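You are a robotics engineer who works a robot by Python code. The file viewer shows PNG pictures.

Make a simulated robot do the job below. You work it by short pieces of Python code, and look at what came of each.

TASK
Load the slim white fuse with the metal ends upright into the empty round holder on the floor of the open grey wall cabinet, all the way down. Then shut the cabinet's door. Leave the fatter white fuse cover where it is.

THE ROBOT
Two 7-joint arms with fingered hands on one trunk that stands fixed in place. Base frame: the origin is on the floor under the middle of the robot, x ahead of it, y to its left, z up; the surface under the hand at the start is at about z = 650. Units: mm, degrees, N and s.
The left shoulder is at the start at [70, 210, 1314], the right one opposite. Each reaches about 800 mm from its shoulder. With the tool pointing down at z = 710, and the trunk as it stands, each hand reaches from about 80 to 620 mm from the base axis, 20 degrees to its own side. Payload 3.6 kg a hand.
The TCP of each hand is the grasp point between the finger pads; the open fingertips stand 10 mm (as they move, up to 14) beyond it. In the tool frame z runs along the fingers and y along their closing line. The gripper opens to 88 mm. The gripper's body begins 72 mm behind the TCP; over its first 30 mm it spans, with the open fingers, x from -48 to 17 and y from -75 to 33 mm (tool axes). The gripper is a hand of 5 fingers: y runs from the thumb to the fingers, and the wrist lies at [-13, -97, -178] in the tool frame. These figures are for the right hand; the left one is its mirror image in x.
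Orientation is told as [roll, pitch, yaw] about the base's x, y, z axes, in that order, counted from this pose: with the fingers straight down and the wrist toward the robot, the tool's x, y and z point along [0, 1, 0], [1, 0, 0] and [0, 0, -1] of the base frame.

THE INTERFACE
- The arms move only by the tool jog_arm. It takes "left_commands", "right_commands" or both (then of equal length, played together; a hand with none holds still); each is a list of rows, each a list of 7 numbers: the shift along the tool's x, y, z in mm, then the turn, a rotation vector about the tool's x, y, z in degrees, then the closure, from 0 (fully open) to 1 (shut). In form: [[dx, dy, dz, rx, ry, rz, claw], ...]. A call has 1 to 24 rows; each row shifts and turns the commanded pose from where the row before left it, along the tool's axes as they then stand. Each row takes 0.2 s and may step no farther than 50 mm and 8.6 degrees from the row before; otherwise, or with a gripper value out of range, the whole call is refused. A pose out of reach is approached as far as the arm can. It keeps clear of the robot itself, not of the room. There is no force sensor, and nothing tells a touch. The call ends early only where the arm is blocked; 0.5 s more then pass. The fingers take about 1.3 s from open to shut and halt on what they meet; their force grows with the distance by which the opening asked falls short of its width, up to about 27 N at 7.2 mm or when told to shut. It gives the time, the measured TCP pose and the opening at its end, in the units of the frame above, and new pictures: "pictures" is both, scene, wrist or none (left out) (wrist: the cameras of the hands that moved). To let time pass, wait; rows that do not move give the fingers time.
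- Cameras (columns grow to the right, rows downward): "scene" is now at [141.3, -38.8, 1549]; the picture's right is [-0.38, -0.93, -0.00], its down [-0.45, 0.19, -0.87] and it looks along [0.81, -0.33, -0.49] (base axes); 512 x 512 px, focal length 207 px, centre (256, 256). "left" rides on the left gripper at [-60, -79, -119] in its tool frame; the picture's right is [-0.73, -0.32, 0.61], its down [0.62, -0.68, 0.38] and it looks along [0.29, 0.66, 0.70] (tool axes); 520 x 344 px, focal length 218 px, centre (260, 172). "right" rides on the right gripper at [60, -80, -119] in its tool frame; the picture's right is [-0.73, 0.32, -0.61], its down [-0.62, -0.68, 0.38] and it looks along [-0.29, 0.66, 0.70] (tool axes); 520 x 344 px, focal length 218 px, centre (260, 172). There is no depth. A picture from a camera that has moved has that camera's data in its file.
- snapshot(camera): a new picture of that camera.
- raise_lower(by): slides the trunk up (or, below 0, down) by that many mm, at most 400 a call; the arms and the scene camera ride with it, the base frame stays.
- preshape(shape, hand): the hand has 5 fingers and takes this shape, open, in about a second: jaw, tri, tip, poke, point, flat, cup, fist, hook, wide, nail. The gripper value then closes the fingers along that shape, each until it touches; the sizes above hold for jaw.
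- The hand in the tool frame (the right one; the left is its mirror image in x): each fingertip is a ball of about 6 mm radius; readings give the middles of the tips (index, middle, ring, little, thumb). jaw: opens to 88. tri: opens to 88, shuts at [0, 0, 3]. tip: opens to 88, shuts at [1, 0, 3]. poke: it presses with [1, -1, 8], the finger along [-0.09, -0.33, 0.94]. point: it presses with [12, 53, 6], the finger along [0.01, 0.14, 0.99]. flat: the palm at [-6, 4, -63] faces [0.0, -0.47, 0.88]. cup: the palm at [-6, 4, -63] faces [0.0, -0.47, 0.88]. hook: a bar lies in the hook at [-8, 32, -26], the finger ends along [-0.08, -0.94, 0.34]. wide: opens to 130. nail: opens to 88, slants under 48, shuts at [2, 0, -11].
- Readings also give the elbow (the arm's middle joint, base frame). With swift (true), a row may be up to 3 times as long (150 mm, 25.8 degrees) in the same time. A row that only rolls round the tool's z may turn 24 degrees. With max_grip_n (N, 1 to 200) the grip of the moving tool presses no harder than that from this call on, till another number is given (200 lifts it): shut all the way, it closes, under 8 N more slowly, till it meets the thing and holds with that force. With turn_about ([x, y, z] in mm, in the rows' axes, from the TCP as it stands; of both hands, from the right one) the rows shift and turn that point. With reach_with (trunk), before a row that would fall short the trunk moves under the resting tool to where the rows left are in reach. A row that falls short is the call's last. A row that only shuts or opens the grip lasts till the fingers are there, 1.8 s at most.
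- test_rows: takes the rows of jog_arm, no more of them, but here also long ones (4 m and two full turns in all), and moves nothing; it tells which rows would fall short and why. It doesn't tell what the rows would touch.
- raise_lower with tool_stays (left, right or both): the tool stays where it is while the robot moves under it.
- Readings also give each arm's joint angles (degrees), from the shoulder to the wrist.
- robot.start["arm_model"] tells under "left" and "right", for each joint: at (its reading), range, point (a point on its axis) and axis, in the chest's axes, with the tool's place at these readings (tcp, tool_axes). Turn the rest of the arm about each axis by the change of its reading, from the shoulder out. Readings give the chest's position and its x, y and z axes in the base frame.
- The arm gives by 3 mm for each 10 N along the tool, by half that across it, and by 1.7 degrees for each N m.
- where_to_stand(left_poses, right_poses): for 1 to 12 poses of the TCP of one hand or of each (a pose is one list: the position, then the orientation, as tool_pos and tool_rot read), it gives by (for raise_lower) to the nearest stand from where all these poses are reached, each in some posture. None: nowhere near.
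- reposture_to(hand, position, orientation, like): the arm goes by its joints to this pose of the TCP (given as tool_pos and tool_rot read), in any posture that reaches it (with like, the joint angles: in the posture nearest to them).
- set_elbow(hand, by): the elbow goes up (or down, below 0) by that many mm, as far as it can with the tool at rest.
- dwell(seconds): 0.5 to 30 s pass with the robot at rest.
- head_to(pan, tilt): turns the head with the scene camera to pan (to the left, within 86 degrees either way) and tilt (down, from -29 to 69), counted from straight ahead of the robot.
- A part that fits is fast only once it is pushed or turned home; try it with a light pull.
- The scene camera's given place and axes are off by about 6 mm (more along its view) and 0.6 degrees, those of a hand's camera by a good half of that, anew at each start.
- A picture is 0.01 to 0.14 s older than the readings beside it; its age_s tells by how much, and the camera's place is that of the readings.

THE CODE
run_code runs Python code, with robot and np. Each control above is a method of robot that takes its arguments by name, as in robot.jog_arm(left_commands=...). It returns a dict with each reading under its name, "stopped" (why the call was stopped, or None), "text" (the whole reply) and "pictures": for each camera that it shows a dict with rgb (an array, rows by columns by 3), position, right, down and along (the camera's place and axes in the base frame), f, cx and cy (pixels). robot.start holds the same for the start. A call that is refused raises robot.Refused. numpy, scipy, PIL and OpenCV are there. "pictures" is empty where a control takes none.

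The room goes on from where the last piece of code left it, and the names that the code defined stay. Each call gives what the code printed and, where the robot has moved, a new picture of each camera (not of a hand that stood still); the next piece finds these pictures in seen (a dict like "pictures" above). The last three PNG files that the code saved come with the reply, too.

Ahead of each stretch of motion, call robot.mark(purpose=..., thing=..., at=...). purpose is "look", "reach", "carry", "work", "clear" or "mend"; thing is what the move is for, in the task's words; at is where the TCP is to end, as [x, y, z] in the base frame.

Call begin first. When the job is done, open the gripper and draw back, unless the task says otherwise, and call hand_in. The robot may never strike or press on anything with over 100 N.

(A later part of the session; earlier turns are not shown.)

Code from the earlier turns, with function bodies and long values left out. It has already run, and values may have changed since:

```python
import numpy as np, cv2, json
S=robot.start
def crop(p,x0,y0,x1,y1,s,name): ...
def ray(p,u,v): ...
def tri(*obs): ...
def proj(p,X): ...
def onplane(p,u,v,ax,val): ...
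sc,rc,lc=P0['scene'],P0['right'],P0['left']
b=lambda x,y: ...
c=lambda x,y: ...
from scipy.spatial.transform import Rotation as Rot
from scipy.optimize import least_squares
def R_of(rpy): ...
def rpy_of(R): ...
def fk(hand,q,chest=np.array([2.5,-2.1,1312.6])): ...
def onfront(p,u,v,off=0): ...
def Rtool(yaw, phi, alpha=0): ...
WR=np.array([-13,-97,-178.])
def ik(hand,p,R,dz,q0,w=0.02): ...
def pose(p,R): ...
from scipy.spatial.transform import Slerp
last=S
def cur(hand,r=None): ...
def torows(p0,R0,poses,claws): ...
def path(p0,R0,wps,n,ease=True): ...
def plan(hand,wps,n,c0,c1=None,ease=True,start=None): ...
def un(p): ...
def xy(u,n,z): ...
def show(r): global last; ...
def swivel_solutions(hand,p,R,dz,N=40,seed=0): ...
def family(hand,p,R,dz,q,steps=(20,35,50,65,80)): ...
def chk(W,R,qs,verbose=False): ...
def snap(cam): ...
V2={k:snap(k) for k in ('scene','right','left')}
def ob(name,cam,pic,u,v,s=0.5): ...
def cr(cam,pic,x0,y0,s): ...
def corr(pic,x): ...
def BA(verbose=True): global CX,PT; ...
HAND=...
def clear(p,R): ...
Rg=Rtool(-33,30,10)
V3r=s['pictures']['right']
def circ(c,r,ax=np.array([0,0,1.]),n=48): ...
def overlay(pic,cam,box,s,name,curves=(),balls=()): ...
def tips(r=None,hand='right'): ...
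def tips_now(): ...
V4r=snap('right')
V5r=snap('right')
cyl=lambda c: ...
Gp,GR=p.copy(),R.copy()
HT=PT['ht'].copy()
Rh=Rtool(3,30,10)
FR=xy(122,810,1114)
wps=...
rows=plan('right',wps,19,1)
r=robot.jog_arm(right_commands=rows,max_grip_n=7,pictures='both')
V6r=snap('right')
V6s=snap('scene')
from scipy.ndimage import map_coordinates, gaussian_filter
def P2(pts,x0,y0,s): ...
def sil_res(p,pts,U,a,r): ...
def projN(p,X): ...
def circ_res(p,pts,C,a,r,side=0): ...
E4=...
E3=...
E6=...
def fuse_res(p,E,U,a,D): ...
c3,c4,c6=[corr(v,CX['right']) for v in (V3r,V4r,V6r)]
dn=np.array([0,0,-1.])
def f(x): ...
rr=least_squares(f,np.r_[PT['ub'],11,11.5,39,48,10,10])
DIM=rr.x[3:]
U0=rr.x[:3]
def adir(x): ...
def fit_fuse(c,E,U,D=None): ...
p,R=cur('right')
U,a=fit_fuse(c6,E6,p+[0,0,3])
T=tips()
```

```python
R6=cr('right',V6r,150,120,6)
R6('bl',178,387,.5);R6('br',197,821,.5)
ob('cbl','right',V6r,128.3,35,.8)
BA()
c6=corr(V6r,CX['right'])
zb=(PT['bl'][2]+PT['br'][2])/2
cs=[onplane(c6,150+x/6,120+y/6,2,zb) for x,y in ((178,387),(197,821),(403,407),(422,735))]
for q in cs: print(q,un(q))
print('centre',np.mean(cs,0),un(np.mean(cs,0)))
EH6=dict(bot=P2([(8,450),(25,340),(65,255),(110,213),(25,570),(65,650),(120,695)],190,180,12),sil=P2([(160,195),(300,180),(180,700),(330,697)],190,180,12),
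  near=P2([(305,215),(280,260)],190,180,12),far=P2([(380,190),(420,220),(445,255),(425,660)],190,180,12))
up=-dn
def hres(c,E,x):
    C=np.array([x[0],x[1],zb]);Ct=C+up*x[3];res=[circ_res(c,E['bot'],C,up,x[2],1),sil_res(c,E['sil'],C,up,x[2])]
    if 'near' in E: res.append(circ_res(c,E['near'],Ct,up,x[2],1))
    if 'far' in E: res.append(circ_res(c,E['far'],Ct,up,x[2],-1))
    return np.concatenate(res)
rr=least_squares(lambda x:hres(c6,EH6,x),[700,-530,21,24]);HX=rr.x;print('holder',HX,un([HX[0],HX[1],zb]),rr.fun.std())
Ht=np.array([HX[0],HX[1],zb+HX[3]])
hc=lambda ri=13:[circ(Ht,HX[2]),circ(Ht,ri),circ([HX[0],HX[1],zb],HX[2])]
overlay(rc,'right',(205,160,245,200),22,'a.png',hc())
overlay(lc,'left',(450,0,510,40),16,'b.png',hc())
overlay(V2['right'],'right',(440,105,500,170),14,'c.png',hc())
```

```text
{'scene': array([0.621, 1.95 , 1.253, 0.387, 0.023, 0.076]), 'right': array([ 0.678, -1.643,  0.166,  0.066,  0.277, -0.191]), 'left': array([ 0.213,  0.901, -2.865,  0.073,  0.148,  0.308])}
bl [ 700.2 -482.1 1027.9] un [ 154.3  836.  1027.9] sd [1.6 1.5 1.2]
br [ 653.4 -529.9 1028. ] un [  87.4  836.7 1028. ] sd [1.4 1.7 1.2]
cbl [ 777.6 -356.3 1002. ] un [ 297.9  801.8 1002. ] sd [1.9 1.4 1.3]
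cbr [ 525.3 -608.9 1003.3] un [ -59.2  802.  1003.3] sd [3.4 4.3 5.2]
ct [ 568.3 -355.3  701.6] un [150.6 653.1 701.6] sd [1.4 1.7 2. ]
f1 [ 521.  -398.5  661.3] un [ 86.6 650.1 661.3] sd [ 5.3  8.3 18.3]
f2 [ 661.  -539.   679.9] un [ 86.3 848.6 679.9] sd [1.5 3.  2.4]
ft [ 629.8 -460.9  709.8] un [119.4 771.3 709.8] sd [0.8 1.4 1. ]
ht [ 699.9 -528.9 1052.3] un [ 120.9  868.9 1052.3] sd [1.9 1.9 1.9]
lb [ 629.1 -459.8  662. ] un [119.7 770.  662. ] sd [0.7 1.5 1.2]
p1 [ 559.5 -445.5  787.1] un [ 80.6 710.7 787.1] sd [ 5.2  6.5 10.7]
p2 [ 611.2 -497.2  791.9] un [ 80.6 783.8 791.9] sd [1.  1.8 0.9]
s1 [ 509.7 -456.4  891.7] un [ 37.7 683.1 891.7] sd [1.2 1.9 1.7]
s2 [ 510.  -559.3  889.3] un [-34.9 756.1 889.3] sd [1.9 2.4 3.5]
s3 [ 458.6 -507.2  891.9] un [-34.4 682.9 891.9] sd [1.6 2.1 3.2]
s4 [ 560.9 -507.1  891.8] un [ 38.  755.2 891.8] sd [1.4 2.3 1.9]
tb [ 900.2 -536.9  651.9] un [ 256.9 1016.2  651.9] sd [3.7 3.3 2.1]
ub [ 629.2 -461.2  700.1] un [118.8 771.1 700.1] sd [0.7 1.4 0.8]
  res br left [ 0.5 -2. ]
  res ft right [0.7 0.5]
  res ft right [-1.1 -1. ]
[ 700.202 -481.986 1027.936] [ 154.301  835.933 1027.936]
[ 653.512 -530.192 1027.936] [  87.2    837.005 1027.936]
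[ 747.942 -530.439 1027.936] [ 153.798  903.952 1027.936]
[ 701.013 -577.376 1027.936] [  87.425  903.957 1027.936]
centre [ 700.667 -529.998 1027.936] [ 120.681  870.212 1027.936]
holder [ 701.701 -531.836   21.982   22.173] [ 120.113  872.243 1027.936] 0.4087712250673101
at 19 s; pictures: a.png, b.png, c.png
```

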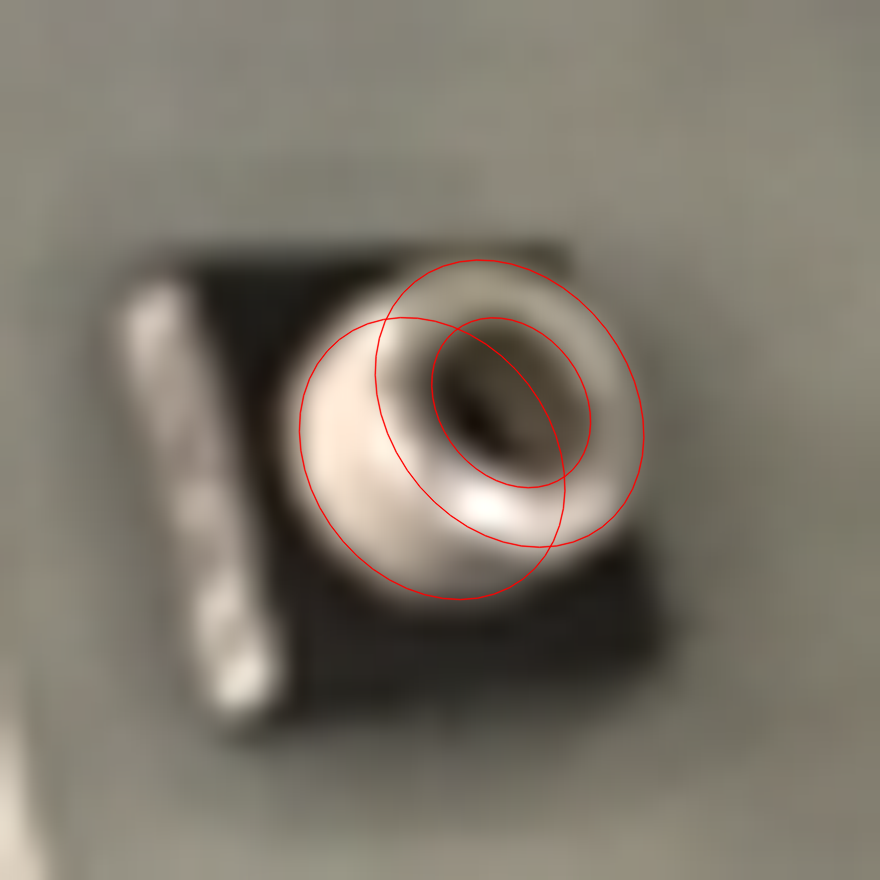

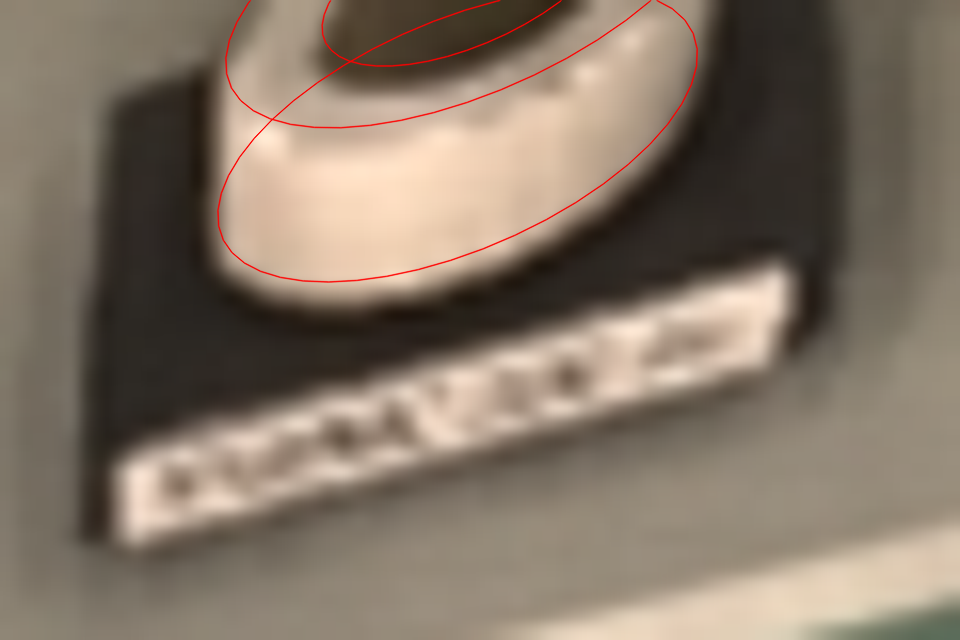

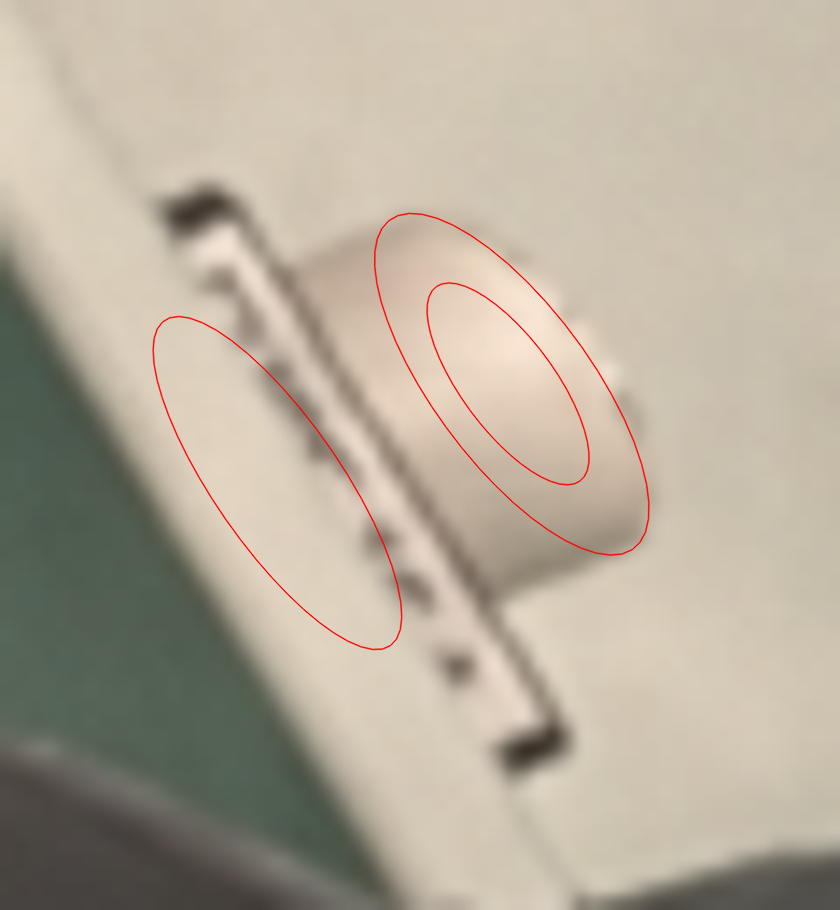

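```python
p,R=cur('right');print(R.T@(V6r['position']-p),GR.T@(V5r['position']-Gp))
print(R.T@V6r['along'],GR.T@V5r['along'],R.T@V6r['right'],GR.T@V5r['right'])
T6=tips_now();print((T6-p)@R);print(last['right_fingertips'])
TT6=(np.array(tips())+T6)/2
c3,c4,c6=[corr(v,CX['right']) for v in (V3r,V4r,V6r)]
rr=least_squares(lambda x:np.r_[fuse_res(c4,E4,np.r_[x[0],-460.5,x[1]],dn,x[2:]),(x[3]-x[2]-.4)/.5],np.r_[629,700,DIM]);print(rr.x,rr.fun.std());DIM4=rr.x[2:]
for sc_ in (1.0,0.985,0.97,0.955):
    U,a=fit_fuse(c6,E6,p+[0,0,3],DIM4*sc_)
    print(sc_,'r',DIM4[0]*sc_,'tool',R.T@(U-p),[round(np.linalg.norm(np.cross(TT6[i]-U,a)),1) for i in (0,1,4)],'bottom',un(U+a*DIM4[3]*sc_))
overlay(V6r,'right',(190,165,300,255),10,'a.png',[circ(U+a*l*sc_,DIM4[1]*sc_,a) for l in (0,DIM4[2],DIM4[3])],[(TT6[0],5),(TT6[1],5),(TT6[4],7)])
```

```text
[  57.814  -81.919 -118.945] [  57.716  -79.112 -117.149]
[-0.289  0.657  0.696] [-0.288  0.658  0.696] [-0.726  0.323 -0.607] [-0.725  0.325 -0.608]
[[  6.502   8.738   2.776]
 [-10.077  10.411   2.192]
 [-23.344  -6.161 -55.629]
 [-32.582  -7.128 -59.839]
 [ -1.852 -19.113   0.898]]
[[7.9, 11.1, 4.0], [-7.1, 11.8, 2.5], [-22.0, -4.0, -54.9], [-31.4, -5.1, -59.1], [-0.2, -17.4, 2.3]]
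[629.196 700.736  10.943  11.107  38.476  47.192  11.224  10.782] 0.3219665693561422
U [ 660.54  -486.982 1116.301] tilt deg [ 3.831 -7.485] sd [0.931 0.958 0.66 ] [0.543 0.468] rms 0.24629086216203847
1.0 r 10.942524344044143 tool [-3.982  0.426 -2.53 ] [np.float64(13.3), np.float64(12.5), np.float64(18.1)] bottom [ 120.597  817.969 1069.614]
U [ 659.065 -485.377 1117.131] tilt deg [ 3.831 -7.485] sd [0.917 0.944 0.65 ] [0.543 0.468] rms 0.24629086396602048
0.985 r 10.778386478883482 tool [-3.048 -0.787 -4.291] [np.float64(13.5), np.float64(14.5), np.float64(16.7)] bottom [ 120.721  815.692 1071.144]
U [ 657.589 -483.771 1117.96 ] tilt deg [ 3.831 -7.485] sd [0.903 0.929 0.64 ] [0.543 0.468] rms 0.24629086555643334
0.97 r 10.614248613722818 tool [-2.114 -2.    -6.051] [np.float64(14.1), np.float64(16.4), np.float64(15.4)] bottom [ 120.845  813.415 1072.674]
U [ 656.114 -482.165 1118.79 ] tilt deg [ 3.831 -7.485] sd [0.889 0.915 0.63 ] [0.543 0.468] rms 0.24629086449839832
0.955 r 10.450110748562157 tool [-1.179 -3.214 -7.811] [np.float64(15.0), np.float64(18.4), np.float64(14.4)] bottom [ 120.969  811.138 1074.203]
at 19 s; pictures: scene, a.png
```

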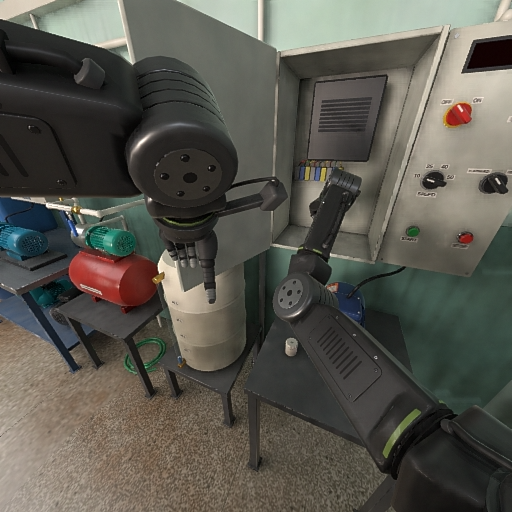

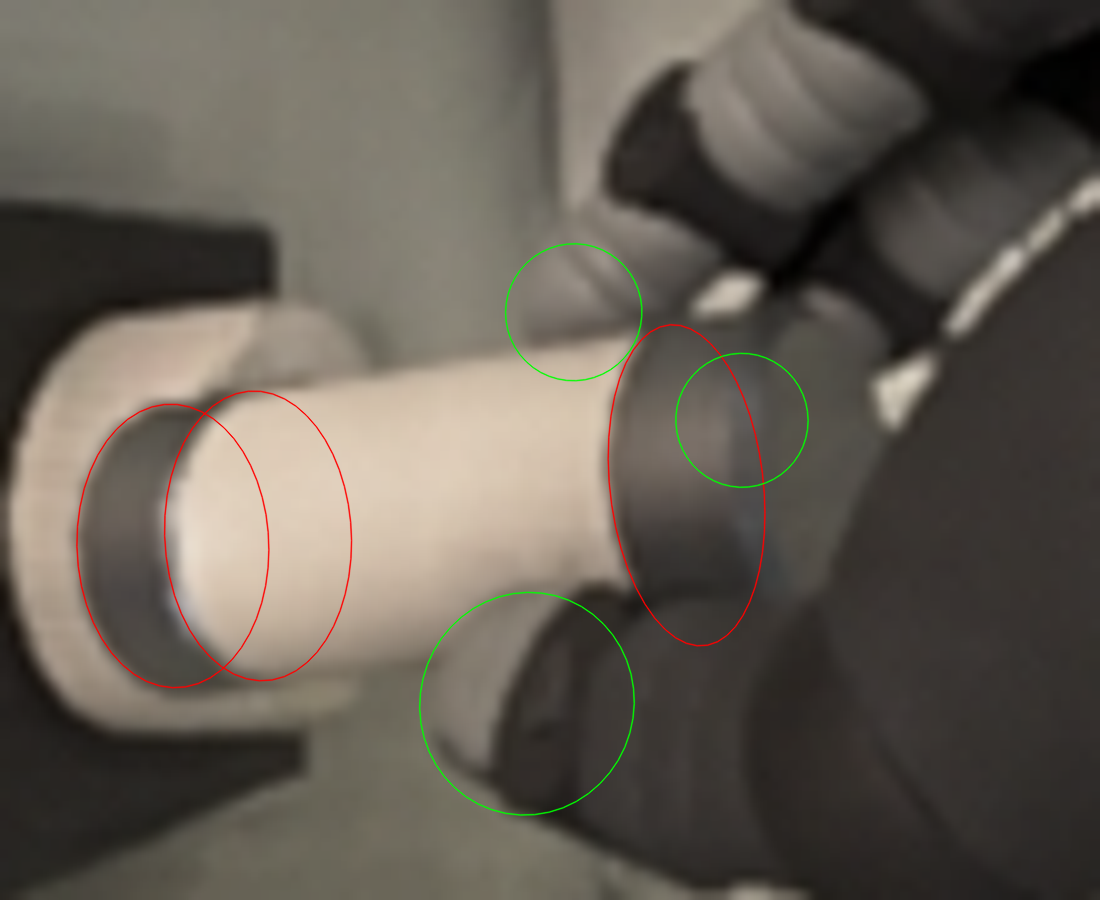

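```python
r=robot.dwell(seconds=0.5);last=r;print(r['right_tool_pos'],r['right_tool_rot'],r['right_fingertips'],r['right_width'])
V7r=snap('right');p,R=cur('right');print(R.T@(V7r['position']-p),V7r['position'],V6r['position'],V7r['age_s'])
print(rc['position'],cur('right',S)[1].T@(rc['position']-cur('right',S)[0]))
def gray(pic): return gaussian_filter(np.asarray(pic['rgb'],float).mean(2),0.5)
def track(picA,picB,pts,w=5):
    a=np.asarray(picA['rgb']).mean(2).astype(np.float32);b=np.asarray(picB['rgb']).mean(2).astype(np.float32)
    q,st,_=cv2.calcOpticalFlowPyrLK(a.astype(np.uint8),b.astype(np.uint8),np.array(pts,np.float32).reshape(-1,1,2),None,winSize=(2*w+1,2*w+1),maxLevel=1)
    return q.reshape(-1,2)-np.array(pts)
print(track(V6r,V7r,[(179.7,184.5),(182.8,256.8),(217,188),(220,242),(128,35),(205,232),(252,200),(200,210)]))
```

```text
[660.6, -485.2, 1112.0] [-30.2, -9.9, 3.5] [[8.1, 11.8, 4.0], [-7.1, 11.8, 2.5], [-21.0, -3.8, -54.0], [-30.8, -4.5, -58.3], [-0.2, -17.4, 2.3]] 15.1
[  58.015  -81.812 -118.996] [ 560.8 -381.1 1170.5] [ 560.9 -380.9 1170.8] 0.045
[ 295.7 -391.2 1591.8] [  60.168  -79.605 -118.695]
[[ 0.186 -0.386]
 [-0.086 -0.276]
 [-0.649  0.228]
 [-1.014 -0.145]
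 [-1.34  -0.845]
 [ 0.059  0.051]
 [ 0.82  -0.908]
 [ 0.624  0.032]]
at 19 s; pictures: scene
```

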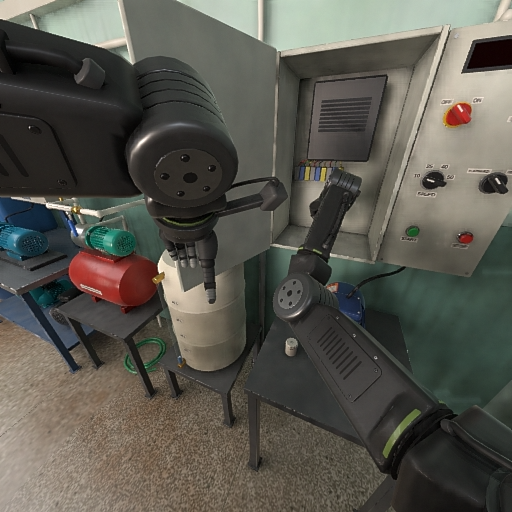

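```python
CAMT=np.array([60,-79.7,-118.8])
def campose(pic,R): return pic['position']-R@CAMT
p,R=cur('right');pc=campose(V7r,R);print('tool by camera',pc,'reading',p)
D97=DIM4*0.972
U,a=fit_fuse(c6,E6,p,D97)
pc6=campose(V6r,R)
Ut=R.T@(U-pc6);at=R.T@a;Bt=Ut+at*D97[3];print('in tool: U',Ut,'axis',at,'bottom',Bt)
TT=np.array(last['right_fingertips']);print([round(np.linalg.norm(np.cross(TT[i]-Ut,at)),1) for i in (0,1,4)])
HC=np.array([701.0,-530.5,1050.5])
def upright(R,at,frac=1.0):
    a=R@at;v=np.cross(a,dn);ang=np.arcsin(np.linalg.norm(v));return Rot.from_rotvec(v/np.linalg.norm(v)*ang*frac).as_matrix()@R
for frac in (1.0,0.75,0.5):
    Ru=upright(R,at,frac);best=None
    for dy in range(-20,21,2):
        Rr=Rot.from_euler('z',dy,degrees=True).as_matrix()@Ru
        P=HC+[0,0,5]-Rr@Bt;w=P+Rr@WR;d=np.hypot(w[0]-72,w[1]+209)
        if best is None or d<best[0]: best=(d,dy,Rr,P,w)
    d,dy,Rr,P,w=best;print(frac,'horiz %.0f'%d,'dyaw',dy,'rpy',rpy_of(Rr),'P',P,'wrist',w)
    for dz in (0,130):
        o=np.array([0,0,dz])
        rows=plan('right',[(P-o,Rr)],7,1)+plan('right',[(P-o-[0,0,32],Rr)],3,1,start=(P-o,Rr))
        print(dz,robot.test_rows(right_commands=rows)['text'].split('\n')[0])
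```

```text
tool by camera [ 658.421 -486.953 1112.788] reading [ 660.6 -485.2 1112. ]
U [ 657.786 -483.985 1117.85 ] tilt deg [ 3.831 -7.485] sd [0.905 0.931 0.641] [0.543 0.468] rms 0.24629086384326246
in tool: U [ 0.018  0.262 -5.551] axis [ 0.38  -0.113  0.918] bottom [17.432 -4.911 36.569]
[np.float64(13.4), np.float64(15.4), np.float64(17.0)]
1.0 horiz 579 dyaw -4 rpy [-22.462  -6.475  -1.604] P [ 701.258 -532.645 1096.251] wrist [ 587.379 -473.439 1253.694]
max step 13.4 mm 1.9 deg
max step 18.3 mm 0.0 deg
0 every row is in reach
max step 33.0 mm 1.9 deg
max step 18.3 mm 0.0 deg
130 every row is in reach
0.75 horiz 574 dyaw -2 rpy [-24.384  -7.344   0.627] P [ 700.701 -531.282 1096.3  ] wrist [ 582.419 -470.925 1250.014]
max step 13.1 mm 1.4 deg
max step 18.3 mm 0.0 deg
0 every row is in reach
max step 32.9 mm 1.4 deg
max step 18.3 mm 0.0 deg
130 every row is in reach
0.5 horiz 568 dyaw 0 rpy [-26.314  -8.206   2.888] P [ 700.051 -529.962 1096.294] wrist [ 577.211 -468.82  1246.074]
max step 12.9 mm 0.9 deg
max step 18.3 mm 0.0 deg
0 every row is in reach
max step 32.8 mm 0.9 deg
max step 18.3 mm 0.0 deg
130 every row is in reach
at 19 s; pictures: scene
```

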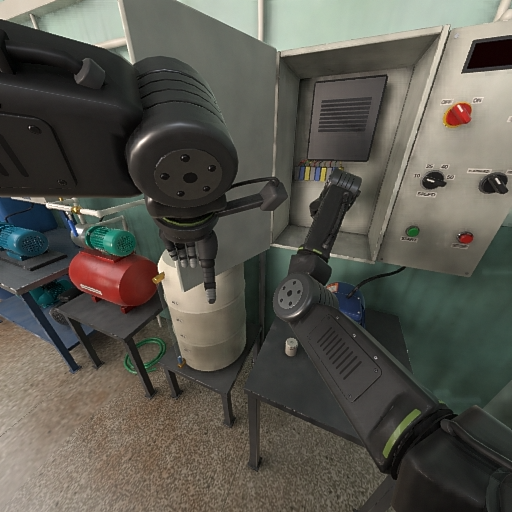

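```python
r=robot.raise_lower(by=130,tool_stays='right');show(r)
V8r=snap('right');p,R=cur('right');pc=campose(V8r,R);print('by camera',pc,'reading',p)
def cmdpos():
    T=tips_now();R=cur('right')[1];return (T-np.array(last['right_fingertips'])@R.T)[[0,1,4]].mean(0)
print('cmd',cmdpos())
Ru=Rot.from_euler('z',-4,degrees=True).as_matrix()@upright(R_of([-30.2,-9.9,3.5]),at,0.95)
P=HC+[0,0,6]-Ru@Bt
mid=(pc+P)/2+[0,0,4]
rows=plan('right',[(mid,Slerp([0,1],Rot.from_matrix([R,Ru]))(0.55).as_matrix()),(P,Ru)],7,1,start=(pc,R))
t=robot.test_rows(right_commands=rows);print(t['text'])
print('fuse shift in picture',track(V7r,V8r,[(205,232),(252,200),(200,210),(252,218)]))
crop(V8r,150,120,330,290,6,'a.png')
```

```text
stopped None
time 21.8
left_tool_pos [405.5, -62.9, 1298.0]
left_tool_rot [0.1, 0.2, 0.1]
left_width 87.7
left_shape jaw
left_fingertips [[-4.9, 49.5, 1.6], [8.9, 50.1, 2.4], [23.3, 50.3, 0.2], [35.9, 48.6, -16.1], [-0.1, -50.0, 1.2]]
left_joint angles [143.8, 10.8, -99.1, 102.0, 105.1, -81.1, 88.7]
left_elbow [255.5, 243.0, 1487.5]
right_tool_pos [658.4, -486.5, 1113.5]
right_tool_rot [-30.2, -9.9, 3.5]
right_width 15.1
right_shape tri
right_fingertips [[8.1, 11.8, 4.0], [-7.1, 11.8, 2.5], [-21.0, -3.8, -54.0], [-30.8, -4.5, -58.3], [-0.2, -17.4, 2.3]]
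right_joint angles [65.1, -3.3, 47.8, 77.8, -27.4, -69.8, -63.7]
right_elbow [361.0, -212.3, 1131.1]
trunk travel left (down, up) [-780.0, 160.0]
chest position [4.9, -0.8, 1240.5]
chest axes [[1.0, 0.0, -0.0031], [0.0, 1.0, 0.0009], [0.0031, -0.0009, 1.0]]
head pan, tilt [-22.3, 29.0]
by camera [ 658.721 -486.053 1112.988] reading [ 658.4 -486.5 1113.5]
cmd [ 659.434 -485.91  1113.608]
max step 13.6 mm 2.1 deg
every row is in reach
right fingertips at the last pose, as now bent (base frame): [[714.0, -527.0, 1093.0], [713.0, -541.0, 1100.0], [691.0, -530.0, 1155.0], [688.0, -538.0, 1162.0], [685.0, -532.0, 1094.0]]
fuse shift in picture [[-0.121 -0.181]
 [-0.242 -0.071]
 [ 0.338  0.264]
 [-0.033 -0.03 ]]
at 22 s; pictures: scene, left, a.png
```

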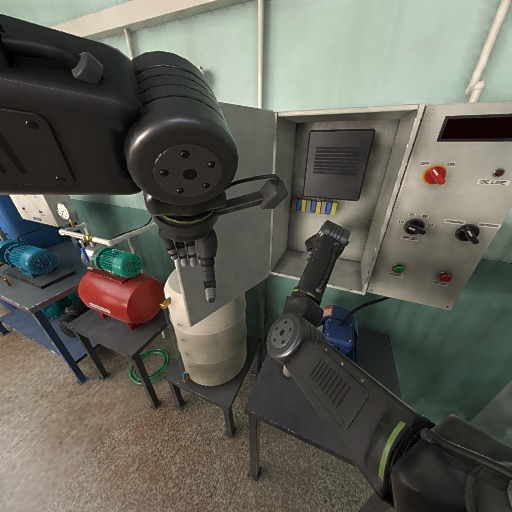

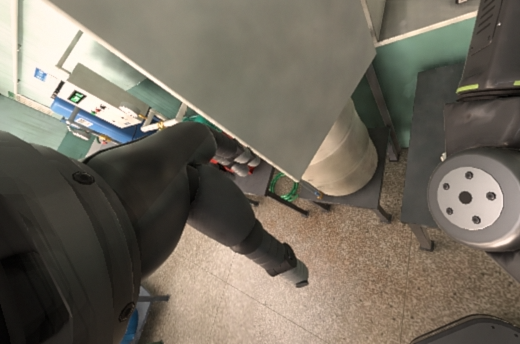

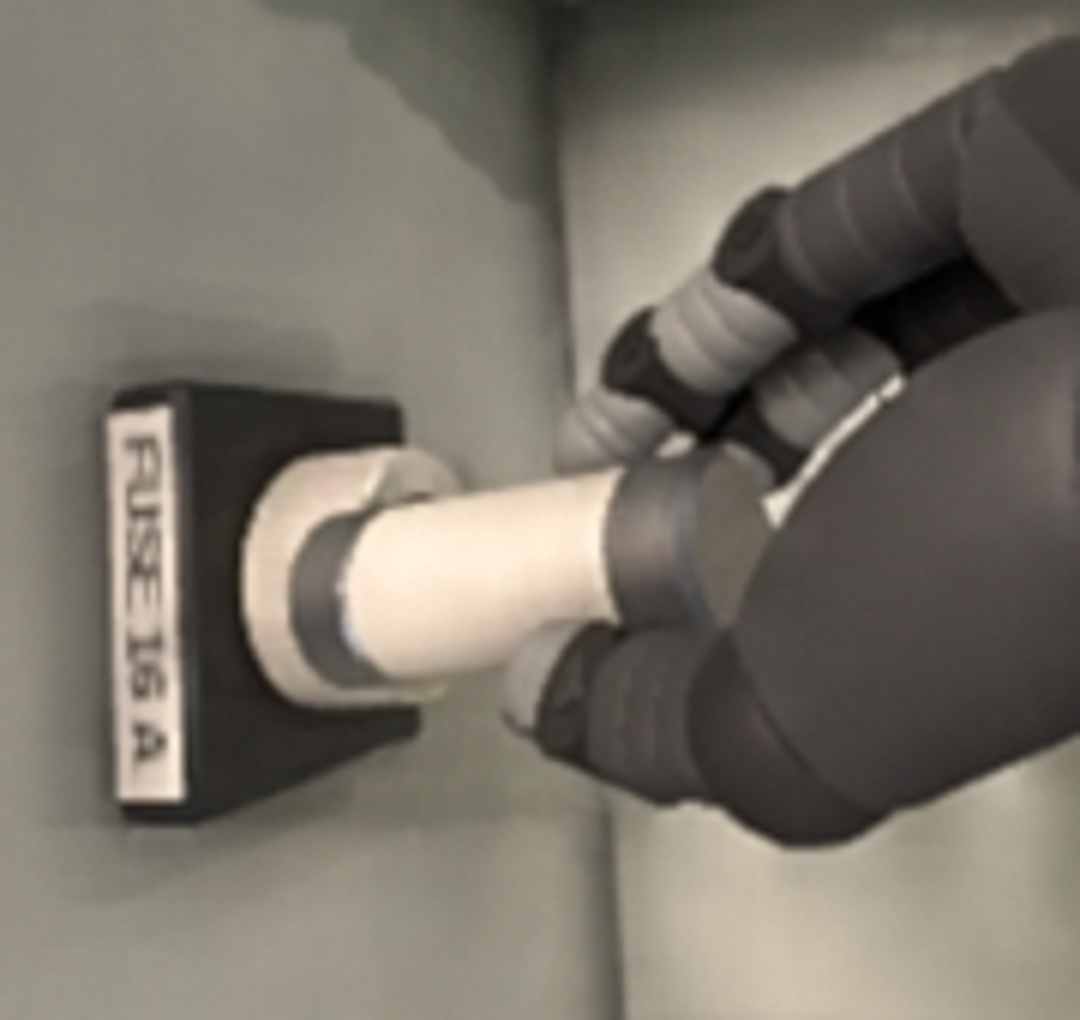

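```python
r=robot.jog_arm(right_commands=rows+[[0,0,0,0,0,0,1]],pictures='wrist');show(r)
V9r=snap('right');p,R=cur('right');pc=campose(V9r,R);print('target',P,'by camera',pc,'reading',p,'cmd',cmdpos())
Ht=HC.copy()
hc=lambda: [circ(Ht,21.8),circ(Ht,13),circ([Ht[0],Ht[1],zb],21.8)]
overlay(V9r,'right',(145,170,285,260),8,'a.png',hc()+[circ(pc+R@Bt,D97[1],R@at)])
crop(V9r,145,170,245,260,12,'b.png')
```

```text
stopped None
time 24.5
left_tool_pos [405.4, -63.1, 1298.3]
left_tool_rot [0.1, 0.2, 0.1]
left_width 87.7
left_shape jaw
left_fingertips [[-4.9, 49.5, 1.6], [8.9, 50.1, 2.4], [23.3, 50.3, 0.2], [35.9, 48.6, -16.1], [-0.1, -50.0, 1.2]]
left_joint angles [143.6, 10.9, -99.3, 102.6, 104.8, -80.8, 89.2]
left_elbow [257.2, 238.5, 1487.9]
right_tool_pos [701.8, -531.7, 1098.3]
right_tool_rot [-23.1, -6.6, -1.6]
right_width 16.1
right_shape tri
right_fingertips [[6.4, 11.0, 3.8], [-7.2, 10.6, 3.1], [-21.0, -3.8, -54.0], [-30.8, -4.5, -58.3], [1.5, -17.7, 2.1]]
right_joint angles [74.4, 11.7, 45.8, 44.7, -29.8, -61.2, -48.5]
right_elbow [362.4, -291.9, 1184.4]
right joints allow a turn about the tool's z of [70.0, -20.0]
trunk travel left (down, up) [-780.0, 160.0]
chest position [4.1, -0.7, 1245.2]
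chest axes [[1.0, 0.0, -0.0032], [0.0, 1.0, 0.0012], [0.0032, -0.0012, 1.0]]
head pan, tilt [-22.3, 29.0]
target [ 701.141 -532.371 1097.265] by camera [ 700.749 -531.645 1096.994] reading [ 701.8 -531.7 1098.3] cmd [ 701.742 -531.993 1098.683]
at 24 s; pictures: scene, right, a.png, b.png
```

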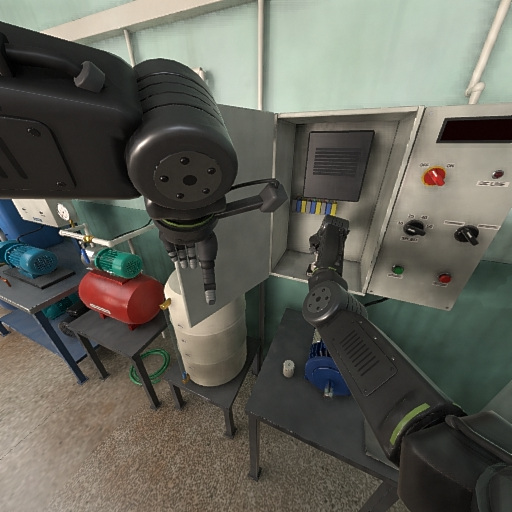

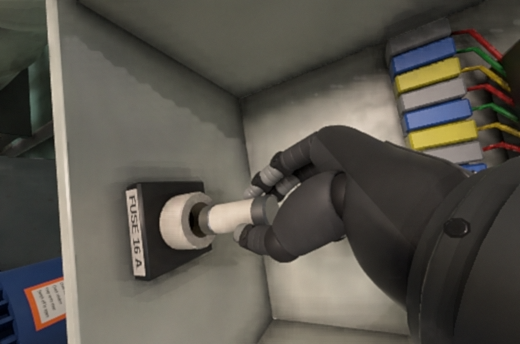

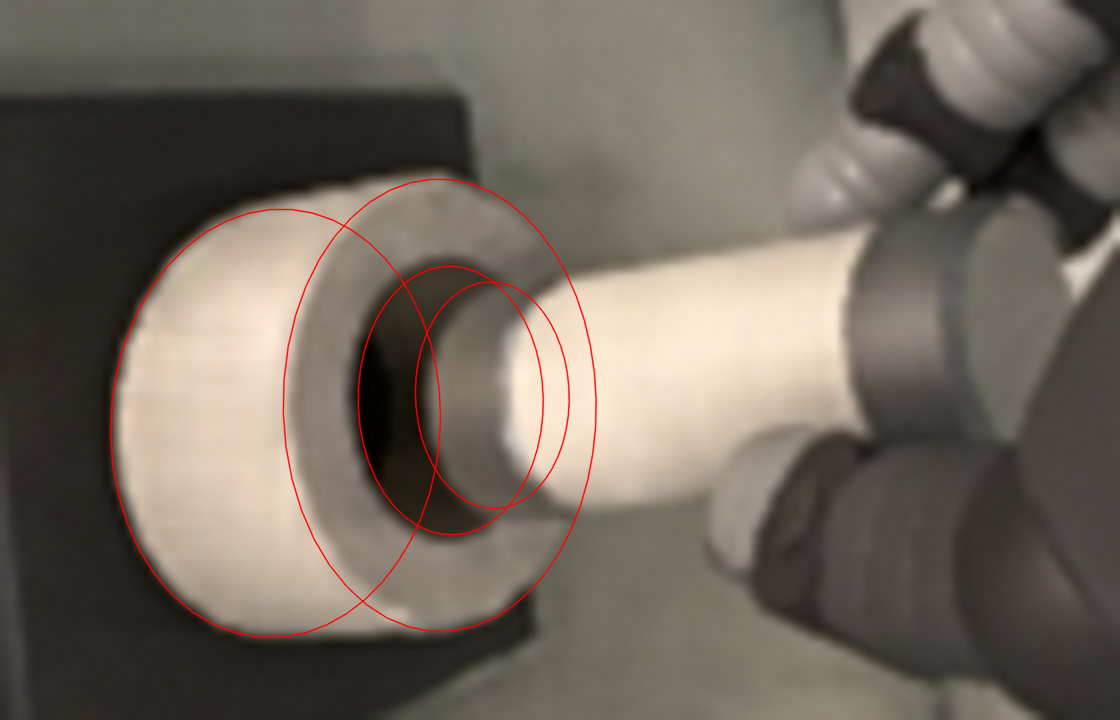

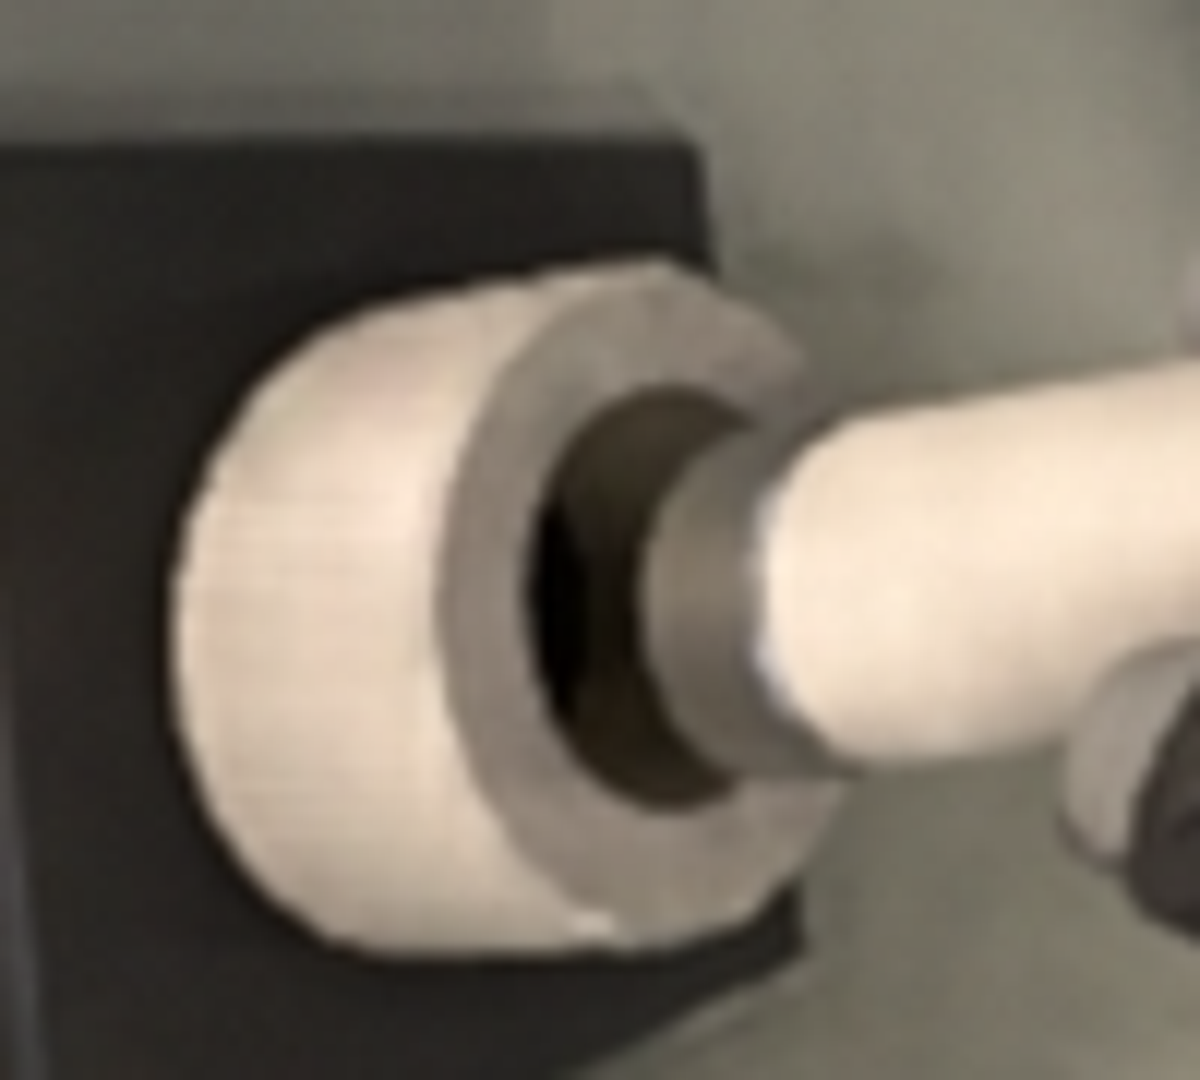

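```python
c9=corr(V9r,CX['right'])
E9=dict(sil=P2([(620,271),(720,253),(820,235),(620,508),(690,500)],145,170,8),ub=P2([(868,238),(848,290),(845,340),(852,390),(868,430)],145,170,8),
  lb=P2([(500,385),(505,340),(507,450)],145,170,8),bot=P2([(640,600),(655,520),(700,455),(655,680),(700,745)],145,170,12))
U9,a9=fit_fuse(c9,E9,U,D97);B9=U9+a9*D97[3];print('bottom',B9,un(B9))
bore=P2([(527,590),(545,480),(600,408),(665,386),(730,402),(545,700),(600,782),(665,810),(720,795)],145,170,12)
rim=P2([(437,600),(455,460),(510,340),(455,740),(520,875)],145,170,12);rimfar=P2([(720,280),(790,340),(740,915),(820,830)],145,170,12)
bot=P2([(170,620),(195,490),(260,385),(195,770),(270,905)],145,170,12);sil=P2([(450,285),(600,262),(450,958),(560,956)],145,170,12)
def f(x):
    C=np.array([x[0],x[1],zb]);Ct=C+up*x[3]
    return np.r_[circ_res(c9,bore,Ct,up,x[4]),circ_res(c9,rim,Ct,up,x[2]-.5,1),circ_res(c9,rimfar,Ct,up,x[2]-.3,-1),circ_res(c9,bot,C,up,x[2],1),sil_res(c9,sil,C,up,x[2])]
rr=least_squares(f,[701,-530,22,22,13.5]);print(rr.x,rr.fun.std(),un([rr.x[0],rr.x[1],zb+rr.x[3]]))
H9=np.array([rr.x[0],rr.x[1],zb+rr.x[3]]);print('offset holder-fuse (u,n,z)',un(H9)-un(B9))
```

```text
U [ 698.89  -528.286 1104.041] tilt deg [ 1.14  -2.884] sd [1.001 1.137 1.008] [0.6   0.545] rms 0.15471542761404045
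bottom [ 699.801 -530.593 1058.238] [ 119.648  870.021 1058.238]
[ 701.512 -530.63    21.994   22.004   13.775] 0.4251073034575318 [ 120.832  871.256 1049.94 ]
offset holder-fuse (u,n,z) [ 1.184  1.235 -8.298]
at 24 s; pictures: none, as the robot has not moved
```

```python
p,R=cur('right')
d=xy(1.1,0.7,0)
ps=[(p+d+[0,0,-3],R),(p+d+[0,0,-8],R),(p+d+[0,0,-12.5],R),(p+d+[0,0,-16],R)]
r=robot.jog_arm(right_commands=torows(p,R,ps,[1]*4),pictures='wrist');show(r)
V10r=snap('right');p,R=cur('right');pc=campose(V10r,R);print('by camera',pc)
Ht=H9.copy()
overlay(V10r,'right',(145,170,285,260),8,'a.png',[circ(Ht,22),circ(Ht,13.8)])
print('fuse shift in picture',track(V9r,V10r,[(252,200),(252,218),(251,212)]))
```

```text
stopped None
time 25.8
left_tool_pos [405.0, -61.2, 1297.7]
left_tool_rot [0.1, 0.1, 0.1]
left_width 87.7
left_shape jaw
left_fingertips [[-4.9, 49.5, 1.6], [8.9, 50.1, 2.4], [23.3, 50.3, 0.2], [35.9, 48.6, -16.1], [-0.1, -50.0, 1.2]]
left_joint angles [143.5, 10.8, -99.3, 102.4, 104.7, -80.8, 89.1]
left_elbow [256.3, 239.9, 1487.9]
right_tool_pos [701.1, -529.7, 1084.9]
right_tool_rot [-22.9, -6.9, -1.8]
right_width 15.4
right_shape tri
right_fingertips [[7.3, 10.7, 2.7], [-7.2, 10.6, 3.1], [-21.2, -4.4, -55.5], [-30.5, -4.7, -59.8], [-2.0, -15.6, 2.5]]
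right_joint angles [73.1, 11.7, 46.2, 44.5, -29.0, -59.9, -48.4]
right_elbow [359.2, -291.6, 1180.4]
right joints allow a turn about the tool's z of [70.0, -20.0]
trunk travel left (down, up) [-780.0, 160.0]
chest position [2.7, -0.6, 1245.4]
chest axes [[1.0, 0.0, -0.0021], [0.0, 1.0, 0.0002], [0.0021, -0.0002, 1.0]]
head pan, tilt [-22.3, 29.0]
by camera [ 700.933 -530.759 1085.609]
fuse shift in picture [[ 8.095 -0.967]
 [ 8.115 -2.063]
 [ 8.214 -2.983]]
at 26 s; pictures: scene, right, a.png
```

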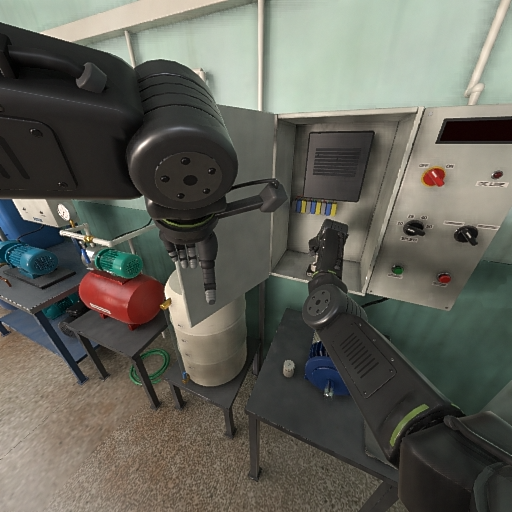

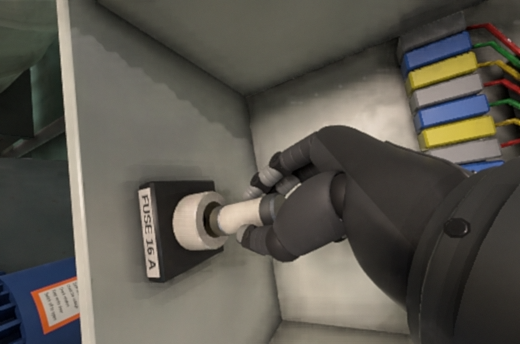

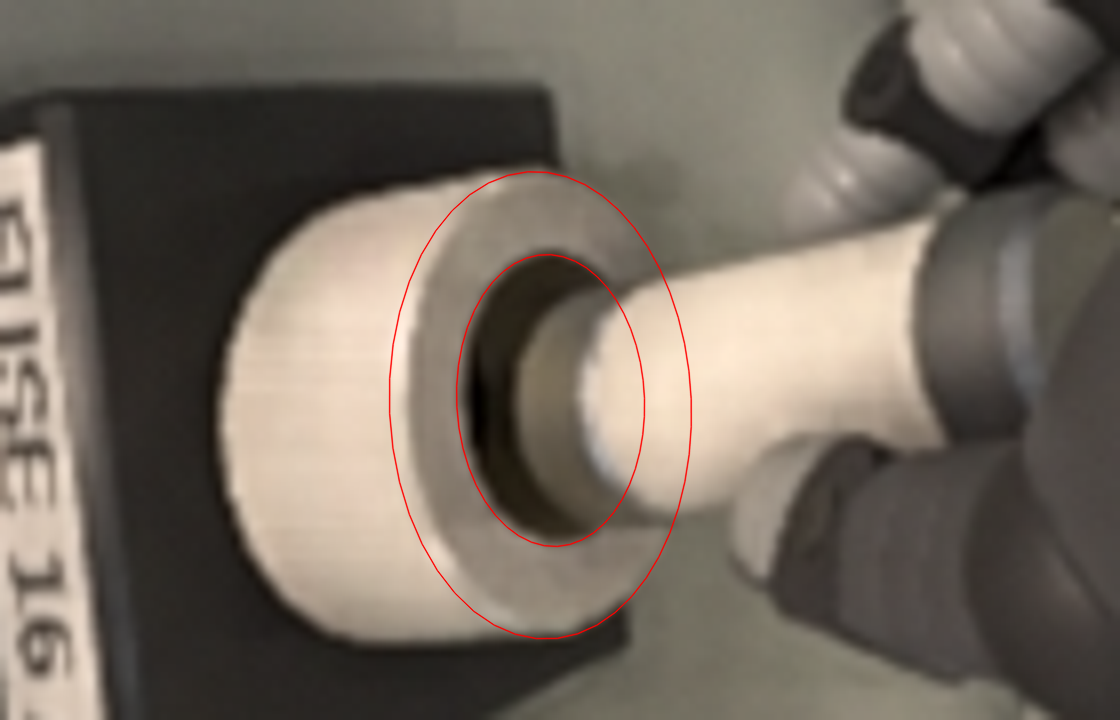

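```python
V11r=snap('right')
crop(V11r,190,185,290,250,12,'a.png');crop(V11r,160,180,240,260,12,'b.png')
print(V11r['position'],V10r['position'])
```

```text
[ 614.7 -426.5 1161.5] [ 614.7 -426.5 1161.5]
at 26 s; pictures: a.png, b.png
```

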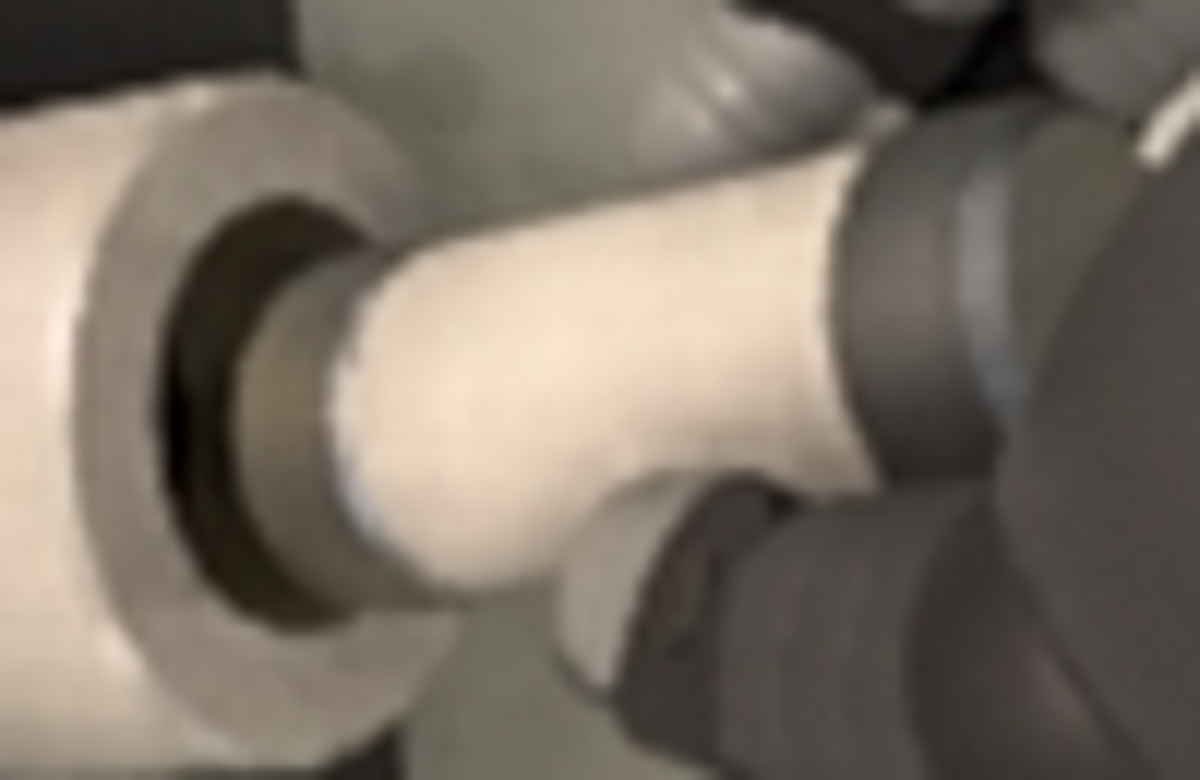

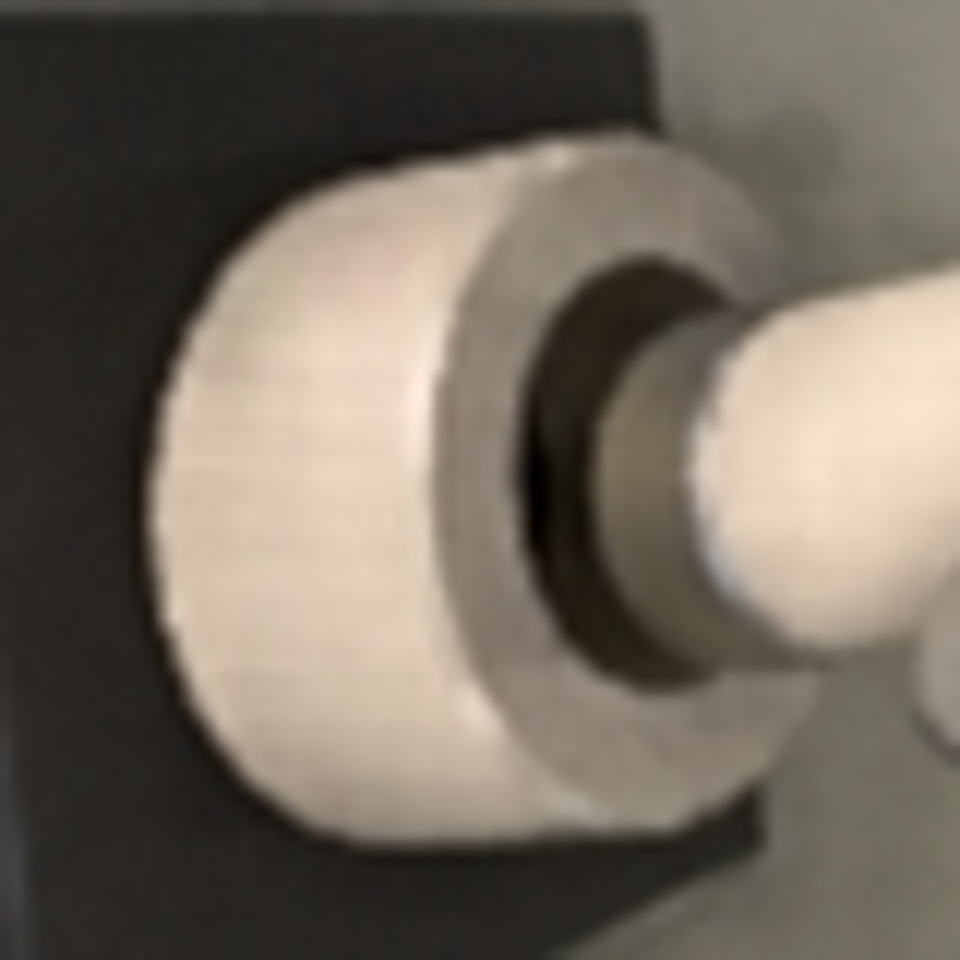

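```python
c11=corr(V11r,CX['right'])
def fit_holder(c,bore,rim,rimfar,bot,sil):
    def f(x):
        Ct=x[:3];C=Ct-up*22.0
        res=[circ_res(c,rim,Ct,up,21.5,1),circ_res(c,bot,C,up,22,1),sil_res(c,sil,C,up,22)]
        if len(bore): res.append(circ_res(c,bore,Ct,up,13.8))
        if len(rimfar): res.append(circ_res(c,rimfar,Ct,up,21.7,-1))
        return np.concatenate(res)
    rr=least_squares(f,H9);print('holder',rr.x,un(rr.x),rr.fun.std());return rr.x
H11=fit_holder(c11,P2([(515,460),(535,355),(585,280),(645,255),(705,283),(535,590),(590,665),(650,692),(705,678)],160,180,12),
  P2([(432,470),(450,330),(505,210),(450,610),(510,745)],160,180,12),P2([(700,160),(770,230),(740,790),(810,705)],160,180,12),
  P2([(148,500),(172,370),(235,252),(172,650),(250,790)],160,180,12),P2([(430,160),(570,137),(430,848),(560,843)],160,180,12))
E11=dict(sil=P2([(460,233),(600,200),(750,166),(830,147),(500,590),(540,580)],190,185,12),ub=P2([(865,155),(838,225),(830,310),(842,400),(872,470)],190,185,12),
  lb=P2([(328,410),(340,340),(338,480),(368,540)],190,185,12),bot=P2([(232,420),(245,345),(285,280),(247,500),(290,570),(350,606)],190,185,12))
p,R=cur('right');pc=campose(V11r,R);TT=np.array(last['right_fingertips'])
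for s_ in (0.96,0.972,0.985,1.0):
    D=DIM4*s_;U11,a11=fit_fuse(c11,E11,U9,D);B11=U11+a11*D[3]
    print(s_,'offset fuse-holder',un(B11)-un(H11),'tilt u,n',np.degrees(un(a11)[:2]),[round(np.linalg.norm(np.cross(pc+R@TT[i]-U11,a11)),1) for i in (0,1,4)])
```

```text
holder [ 702.406 -531.402 1049.735] [ 120.918  872.434 1049.735] 0.4397989813034823
U [ 695.134 -522.123 1102.713] tilt deg [ 4.708 -8.997] sd [0.92  1.013 0.831] [0.533 0.434] rms 0.18911481049749293
0.96 offset fuse-holder [-0.977 -4.113  8.378] tilt u,n [-3.03  9.6 ] [np.float64(15.4), np.float64(20.3), np.float64(13.7)]
U [ 696.122 -523.328 1101.968] tilt deg [ 4.708 -8.997] sd [0.931 1.025 0.842] [0.533 0.434] rms 0.18911481174399086
0.972 offset fuse-holder [-1.16  -2.467  7.075] tilt u,n [-3.03  9.6 ] [np.float64(14.6), np.float64(18.9), np.float64(13.9)]
U [ 697.192 -524.633 1101.161] tilt deg [ 4.708 -8.997] sd [0.944 1.039 0.853] [0.533 0.434] rms 0.1891148119189793
0.985 offset fuse-holder [-1.358 -0.685  5.664] tilt u,n [-3.03  9.6 ] [np.float64(13.7), np.float64(17.3), np.float64(14.3)]
U [ 698.427 -526.139 1100.229] tilt deg [ 4.708 -8.997] sd [0.958 1.055 0.866] [0.533 0.434] rms 0.1891148111411134
1.0 offset fuse-holder [-1.587  1.372  4.036] tilt u,n [-3.03  9.6 ] [np.float64(12.9), np.float64(15.6), np.float64(14.9)]
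at 26 s; pictures: none, as the robot has not moved
```

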